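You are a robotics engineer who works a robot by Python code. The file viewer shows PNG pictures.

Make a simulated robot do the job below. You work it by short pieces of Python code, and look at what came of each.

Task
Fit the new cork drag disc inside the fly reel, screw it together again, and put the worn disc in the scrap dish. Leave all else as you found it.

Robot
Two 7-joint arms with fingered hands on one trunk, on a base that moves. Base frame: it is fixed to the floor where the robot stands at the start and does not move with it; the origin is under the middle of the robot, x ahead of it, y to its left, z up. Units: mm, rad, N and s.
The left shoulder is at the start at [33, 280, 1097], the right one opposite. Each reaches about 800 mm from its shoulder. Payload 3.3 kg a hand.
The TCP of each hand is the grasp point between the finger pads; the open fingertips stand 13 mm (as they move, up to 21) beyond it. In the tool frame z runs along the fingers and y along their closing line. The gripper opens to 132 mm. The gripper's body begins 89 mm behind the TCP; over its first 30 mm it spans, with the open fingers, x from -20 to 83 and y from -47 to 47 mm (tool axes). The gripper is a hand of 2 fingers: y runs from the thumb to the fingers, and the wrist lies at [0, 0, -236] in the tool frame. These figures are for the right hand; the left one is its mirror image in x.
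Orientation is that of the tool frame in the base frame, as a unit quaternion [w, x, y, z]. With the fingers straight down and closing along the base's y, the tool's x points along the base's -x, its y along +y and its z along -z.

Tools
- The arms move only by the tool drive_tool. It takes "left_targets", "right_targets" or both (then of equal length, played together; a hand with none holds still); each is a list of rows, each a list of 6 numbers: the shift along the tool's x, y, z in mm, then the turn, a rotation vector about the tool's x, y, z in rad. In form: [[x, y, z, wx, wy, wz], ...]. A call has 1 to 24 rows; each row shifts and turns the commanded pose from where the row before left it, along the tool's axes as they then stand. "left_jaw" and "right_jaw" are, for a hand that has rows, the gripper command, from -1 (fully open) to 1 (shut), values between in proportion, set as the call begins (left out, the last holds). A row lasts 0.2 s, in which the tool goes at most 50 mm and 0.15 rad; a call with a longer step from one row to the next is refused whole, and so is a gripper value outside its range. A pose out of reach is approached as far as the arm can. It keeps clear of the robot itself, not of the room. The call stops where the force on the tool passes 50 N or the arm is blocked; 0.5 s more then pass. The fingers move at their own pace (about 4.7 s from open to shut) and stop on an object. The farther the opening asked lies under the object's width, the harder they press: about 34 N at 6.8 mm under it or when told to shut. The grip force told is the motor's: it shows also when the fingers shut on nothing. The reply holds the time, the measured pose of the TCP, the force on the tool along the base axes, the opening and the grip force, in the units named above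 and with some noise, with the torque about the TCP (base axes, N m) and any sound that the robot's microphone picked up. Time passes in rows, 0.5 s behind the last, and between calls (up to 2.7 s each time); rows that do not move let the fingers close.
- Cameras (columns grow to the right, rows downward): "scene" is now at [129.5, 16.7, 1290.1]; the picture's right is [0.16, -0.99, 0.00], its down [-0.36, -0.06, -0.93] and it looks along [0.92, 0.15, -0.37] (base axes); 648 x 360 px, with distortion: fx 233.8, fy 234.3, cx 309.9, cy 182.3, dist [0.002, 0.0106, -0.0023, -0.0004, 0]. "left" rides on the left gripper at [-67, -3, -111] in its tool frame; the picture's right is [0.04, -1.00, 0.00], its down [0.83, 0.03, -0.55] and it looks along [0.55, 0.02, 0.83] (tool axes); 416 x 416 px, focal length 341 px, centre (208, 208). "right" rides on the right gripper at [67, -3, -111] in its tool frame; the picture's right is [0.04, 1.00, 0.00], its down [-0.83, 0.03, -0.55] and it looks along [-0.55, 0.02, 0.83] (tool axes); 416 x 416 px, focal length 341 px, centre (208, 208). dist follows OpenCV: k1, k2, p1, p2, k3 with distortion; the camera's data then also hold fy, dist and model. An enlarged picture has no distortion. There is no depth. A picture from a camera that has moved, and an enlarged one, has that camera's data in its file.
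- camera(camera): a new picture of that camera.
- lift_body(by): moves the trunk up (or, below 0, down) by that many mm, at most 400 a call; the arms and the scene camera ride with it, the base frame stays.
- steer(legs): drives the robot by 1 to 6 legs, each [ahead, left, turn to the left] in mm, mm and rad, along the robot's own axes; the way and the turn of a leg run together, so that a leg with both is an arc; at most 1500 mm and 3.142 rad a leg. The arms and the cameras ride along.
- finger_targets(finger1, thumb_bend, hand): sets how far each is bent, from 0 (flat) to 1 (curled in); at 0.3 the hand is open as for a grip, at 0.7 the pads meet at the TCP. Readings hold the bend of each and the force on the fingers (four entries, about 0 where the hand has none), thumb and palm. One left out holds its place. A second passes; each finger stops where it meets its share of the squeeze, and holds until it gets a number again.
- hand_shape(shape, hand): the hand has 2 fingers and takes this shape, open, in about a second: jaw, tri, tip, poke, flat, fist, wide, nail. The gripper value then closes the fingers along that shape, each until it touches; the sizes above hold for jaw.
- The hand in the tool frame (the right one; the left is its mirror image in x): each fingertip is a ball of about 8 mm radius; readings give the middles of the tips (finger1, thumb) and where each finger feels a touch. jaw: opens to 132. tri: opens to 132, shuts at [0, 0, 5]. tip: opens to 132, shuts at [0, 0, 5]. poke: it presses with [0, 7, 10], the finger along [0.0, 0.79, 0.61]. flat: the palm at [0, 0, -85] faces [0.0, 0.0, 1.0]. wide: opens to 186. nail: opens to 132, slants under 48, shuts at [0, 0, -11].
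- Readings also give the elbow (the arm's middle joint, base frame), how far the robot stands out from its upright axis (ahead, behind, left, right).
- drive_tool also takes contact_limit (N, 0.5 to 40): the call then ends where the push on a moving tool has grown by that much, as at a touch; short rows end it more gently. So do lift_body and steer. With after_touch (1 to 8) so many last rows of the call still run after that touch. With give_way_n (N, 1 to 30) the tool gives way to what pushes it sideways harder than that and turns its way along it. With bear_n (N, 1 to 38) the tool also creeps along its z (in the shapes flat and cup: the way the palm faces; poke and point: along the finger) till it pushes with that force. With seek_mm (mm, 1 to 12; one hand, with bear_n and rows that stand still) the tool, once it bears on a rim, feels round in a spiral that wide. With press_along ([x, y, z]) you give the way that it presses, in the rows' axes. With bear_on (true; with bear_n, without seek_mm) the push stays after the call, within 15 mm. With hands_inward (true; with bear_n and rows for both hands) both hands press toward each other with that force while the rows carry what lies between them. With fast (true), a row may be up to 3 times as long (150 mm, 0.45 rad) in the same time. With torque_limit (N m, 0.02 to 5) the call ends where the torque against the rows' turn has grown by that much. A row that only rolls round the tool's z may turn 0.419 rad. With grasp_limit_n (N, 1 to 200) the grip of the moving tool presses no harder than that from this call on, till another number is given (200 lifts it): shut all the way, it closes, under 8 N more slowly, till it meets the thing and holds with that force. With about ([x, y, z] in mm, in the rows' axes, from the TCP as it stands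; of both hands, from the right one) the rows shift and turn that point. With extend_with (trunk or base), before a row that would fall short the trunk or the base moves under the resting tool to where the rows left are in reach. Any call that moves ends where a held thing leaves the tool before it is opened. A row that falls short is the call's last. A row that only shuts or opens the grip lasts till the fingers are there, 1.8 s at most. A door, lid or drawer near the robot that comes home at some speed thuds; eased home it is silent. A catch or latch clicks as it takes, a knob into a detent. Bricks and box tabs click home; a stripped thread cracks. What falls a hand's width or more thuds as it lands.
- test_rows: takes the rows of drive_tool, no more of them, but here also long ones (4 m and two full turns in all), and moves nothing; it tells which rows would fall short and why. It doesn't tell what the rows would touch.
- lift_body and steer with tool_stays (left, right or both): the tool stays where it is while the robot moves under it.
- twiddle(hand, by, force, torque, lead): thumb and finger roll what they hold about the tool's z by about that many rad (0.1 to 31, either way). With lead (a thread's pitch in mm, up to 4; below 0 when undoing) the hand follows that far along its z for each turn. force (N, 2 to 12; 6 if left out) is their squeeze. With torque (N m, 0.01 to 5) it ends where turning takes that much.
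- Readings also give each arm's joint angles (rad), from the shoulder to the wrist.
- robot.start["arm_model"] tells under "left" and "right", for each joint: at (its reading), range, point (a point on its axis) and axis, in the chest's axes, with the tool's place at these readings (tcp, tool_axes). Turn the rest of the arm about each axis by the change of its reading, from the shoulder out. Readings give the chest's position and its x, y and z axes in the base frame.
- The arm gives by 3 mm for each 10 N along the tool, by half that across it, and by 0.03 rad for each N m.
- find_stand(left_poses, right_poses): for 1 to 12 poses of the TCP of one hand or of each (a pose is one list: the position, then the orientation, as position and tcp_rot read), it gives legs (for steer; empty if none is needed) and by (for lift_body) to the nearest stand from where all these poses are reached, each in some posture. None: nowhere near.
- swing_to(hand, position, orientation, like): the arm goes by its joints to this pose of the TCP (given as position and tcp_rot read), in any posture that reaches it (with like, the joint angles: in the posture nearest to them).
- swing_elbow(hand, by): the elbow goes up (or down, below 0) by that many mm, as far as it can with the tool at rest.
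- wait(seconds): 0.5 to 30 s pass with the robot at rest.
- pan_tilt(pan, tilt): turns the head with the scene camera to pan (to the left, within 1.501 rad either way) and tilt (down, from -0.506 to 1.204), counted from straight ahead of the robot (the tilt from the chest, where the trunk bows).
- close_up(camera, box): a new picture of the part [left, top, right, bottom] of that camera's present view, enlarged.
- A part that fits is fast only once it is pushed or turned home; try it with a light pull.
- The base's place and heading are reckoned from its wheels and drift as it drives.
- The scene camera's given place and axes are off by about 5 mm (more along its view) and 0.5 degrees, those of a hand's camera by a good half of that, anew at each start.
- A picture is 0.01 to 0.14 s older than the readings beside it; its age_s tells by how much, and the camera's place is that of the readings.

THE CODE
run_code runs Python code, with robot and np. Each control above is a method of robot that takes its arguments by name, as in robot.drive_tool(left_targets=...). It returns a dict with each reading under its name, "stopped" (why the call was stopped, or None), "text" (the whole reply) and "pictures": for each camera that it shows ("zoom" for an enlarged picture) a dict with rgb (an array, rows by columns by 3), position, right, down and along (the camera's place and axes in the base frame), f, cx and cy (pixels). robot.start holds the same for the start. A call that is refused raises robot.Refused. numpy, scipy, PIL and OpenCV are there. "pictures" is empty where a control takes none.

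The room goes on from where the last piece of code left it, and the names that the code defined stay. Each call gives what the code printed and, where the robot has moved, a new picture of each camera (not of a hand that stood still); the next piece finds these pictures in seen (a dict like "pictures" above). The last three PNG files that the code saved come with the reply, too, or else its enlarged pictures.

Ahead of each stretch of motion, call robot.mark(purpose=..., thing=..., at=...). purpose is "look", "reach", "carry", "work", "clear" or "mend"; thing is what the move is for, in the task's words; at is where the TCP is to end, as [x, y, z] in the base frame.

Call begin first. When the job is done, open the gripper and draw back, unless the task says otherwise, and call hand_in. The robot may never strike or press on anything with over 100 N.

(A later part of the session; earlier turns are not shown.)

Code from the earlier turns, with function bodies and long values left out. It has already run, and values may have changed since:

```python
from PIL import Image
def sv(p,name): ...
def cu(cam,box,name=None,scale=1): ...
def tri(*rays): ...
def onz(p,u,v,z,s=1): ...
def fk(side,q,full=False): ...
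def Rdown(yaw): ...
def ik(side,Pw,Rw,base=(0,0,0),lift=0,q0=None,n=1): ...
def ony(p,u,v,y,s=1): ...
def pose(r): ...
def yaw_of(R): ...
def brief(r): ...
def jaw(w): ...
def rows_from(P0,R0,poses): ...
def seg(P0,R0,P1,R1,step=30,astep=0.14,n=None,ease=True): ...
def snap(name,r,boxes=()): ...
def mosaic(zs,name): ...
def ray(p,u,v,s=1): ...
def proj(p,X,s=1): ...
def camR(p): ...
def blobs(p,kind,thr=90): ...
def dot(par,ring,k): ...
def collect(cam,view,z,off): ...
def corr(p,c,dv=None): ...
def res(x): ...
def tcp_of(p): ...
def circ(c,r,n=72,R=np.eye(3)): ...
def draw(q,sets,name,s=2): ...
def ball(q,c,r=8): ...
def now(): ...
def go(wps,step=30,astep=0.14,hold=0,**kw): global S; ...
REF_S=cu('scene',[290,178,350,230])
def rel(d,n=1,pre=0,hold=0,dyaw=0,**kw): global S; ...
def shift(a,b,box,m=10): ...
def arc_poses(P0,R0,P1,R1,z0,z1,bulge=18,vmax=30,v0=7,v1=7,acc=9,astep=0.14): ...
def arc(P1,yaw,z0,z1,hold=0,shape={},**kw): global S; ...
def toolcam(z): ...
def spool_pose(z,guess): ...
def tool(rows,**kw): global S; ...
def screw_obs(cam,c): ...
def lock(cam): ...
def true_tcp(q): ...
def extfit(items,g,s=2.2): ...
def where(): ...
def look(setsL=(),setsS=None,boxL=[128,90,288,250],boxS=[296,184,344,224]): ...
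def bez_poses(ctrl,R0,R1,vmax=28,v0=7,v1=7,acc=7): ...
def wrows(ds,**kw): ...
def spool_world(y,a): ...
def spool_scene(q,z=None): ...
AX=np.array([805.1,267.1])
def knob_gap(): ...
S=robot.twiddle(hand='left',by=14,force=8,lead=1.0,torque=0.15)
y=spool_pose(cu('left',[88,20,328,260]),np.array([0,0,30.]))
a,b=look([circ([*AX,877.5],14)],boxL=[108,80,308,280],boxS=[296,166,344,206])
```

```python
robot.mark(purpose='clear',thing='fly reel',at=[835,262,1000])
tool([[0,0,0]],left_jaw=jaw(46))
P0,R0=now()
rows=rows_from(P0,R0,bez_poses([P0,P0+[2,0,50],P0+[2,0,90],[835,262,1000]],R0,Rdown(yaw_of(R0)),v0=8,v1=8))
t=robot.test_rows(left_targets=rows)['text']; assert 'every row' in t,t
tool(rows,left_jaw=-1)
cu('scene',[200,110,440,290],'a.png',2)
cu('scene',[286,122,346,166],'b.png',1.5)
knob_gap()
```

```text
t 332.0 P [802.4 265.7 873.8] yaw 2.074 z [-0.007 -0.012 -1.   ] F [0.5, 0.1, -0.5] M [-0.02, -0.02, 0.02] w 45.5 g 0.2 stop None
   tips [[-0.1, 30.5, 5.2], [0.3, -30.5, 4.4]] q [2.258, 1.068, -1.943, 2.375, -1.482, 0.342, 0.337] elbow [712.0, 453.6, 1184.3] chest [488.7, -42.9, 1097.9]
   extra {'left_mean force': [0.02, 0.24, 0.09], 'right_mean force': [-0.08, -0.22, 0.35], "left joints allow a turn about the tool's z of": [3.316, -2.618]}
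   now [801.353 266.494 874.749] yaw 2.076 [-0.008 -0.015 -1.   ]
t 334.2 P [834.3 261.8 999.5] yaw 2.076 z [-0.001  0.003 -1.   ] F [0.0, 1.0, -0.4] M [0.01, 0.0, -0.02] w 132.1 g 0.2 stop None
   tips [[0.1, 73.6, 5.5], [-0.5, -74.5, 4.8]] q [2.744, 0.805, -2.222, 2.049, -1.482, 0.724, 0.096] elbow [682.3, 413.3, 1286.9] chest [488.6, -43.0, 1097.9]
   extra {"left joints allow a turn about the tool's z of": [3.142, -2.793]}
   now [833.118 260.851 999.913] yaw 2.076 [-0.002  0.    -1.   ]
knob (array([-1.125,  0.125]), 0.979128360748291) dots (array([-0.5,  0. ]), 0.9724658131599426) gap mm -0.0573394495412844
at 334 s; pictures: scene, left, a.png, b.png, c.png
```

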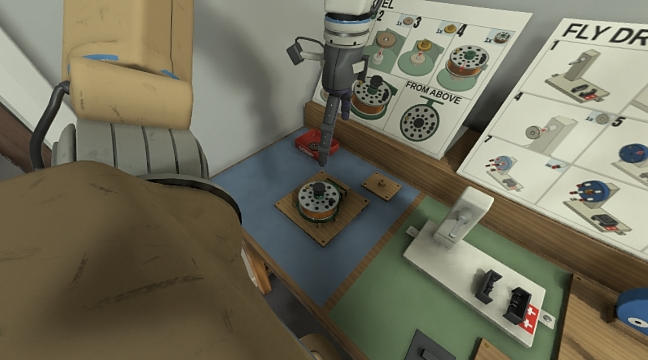

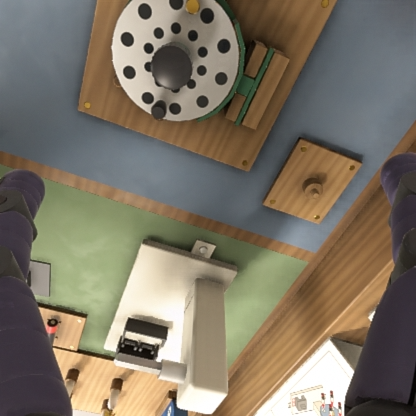

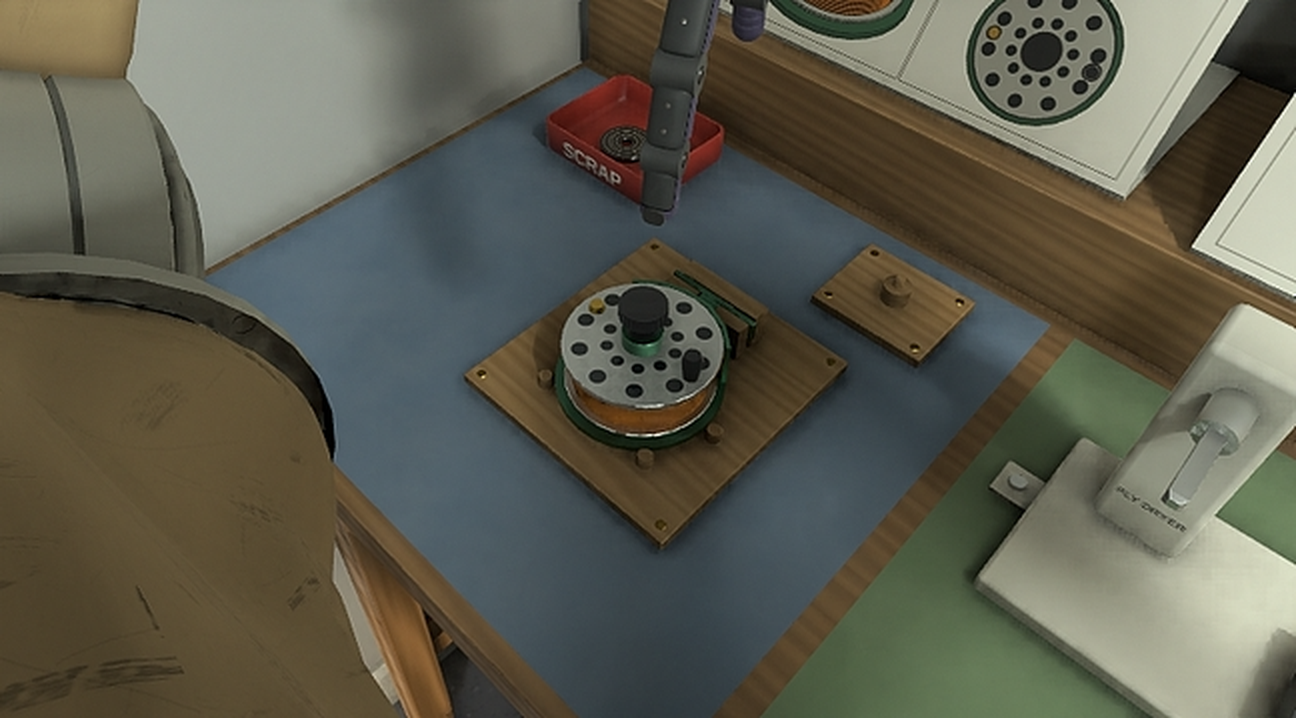

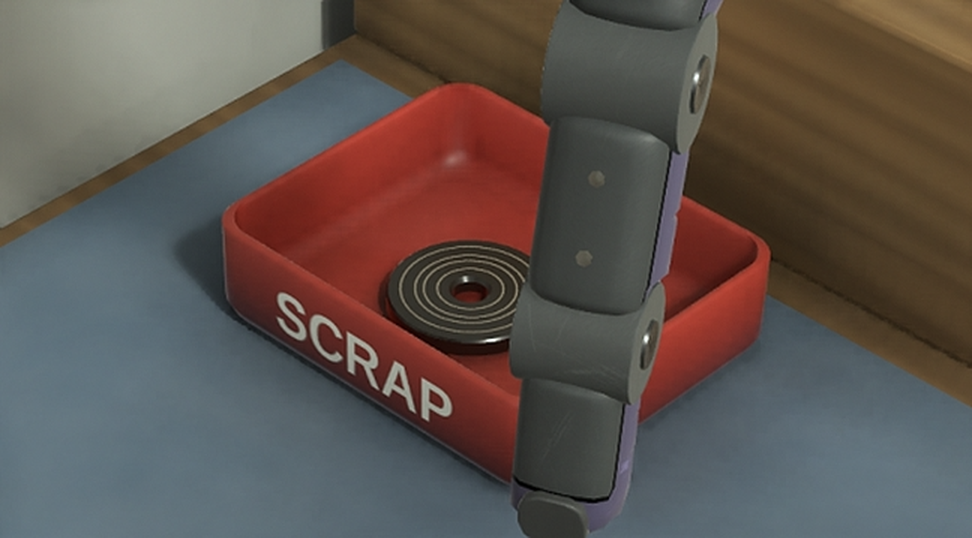

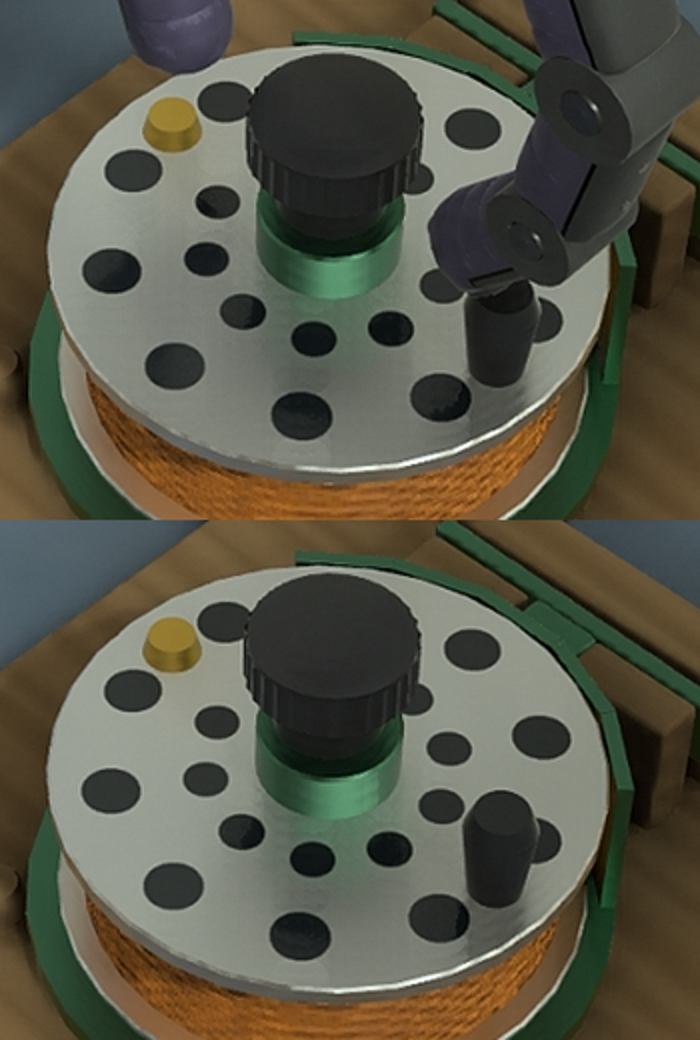

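Request:
hand_in()

```text
Handed in.
```

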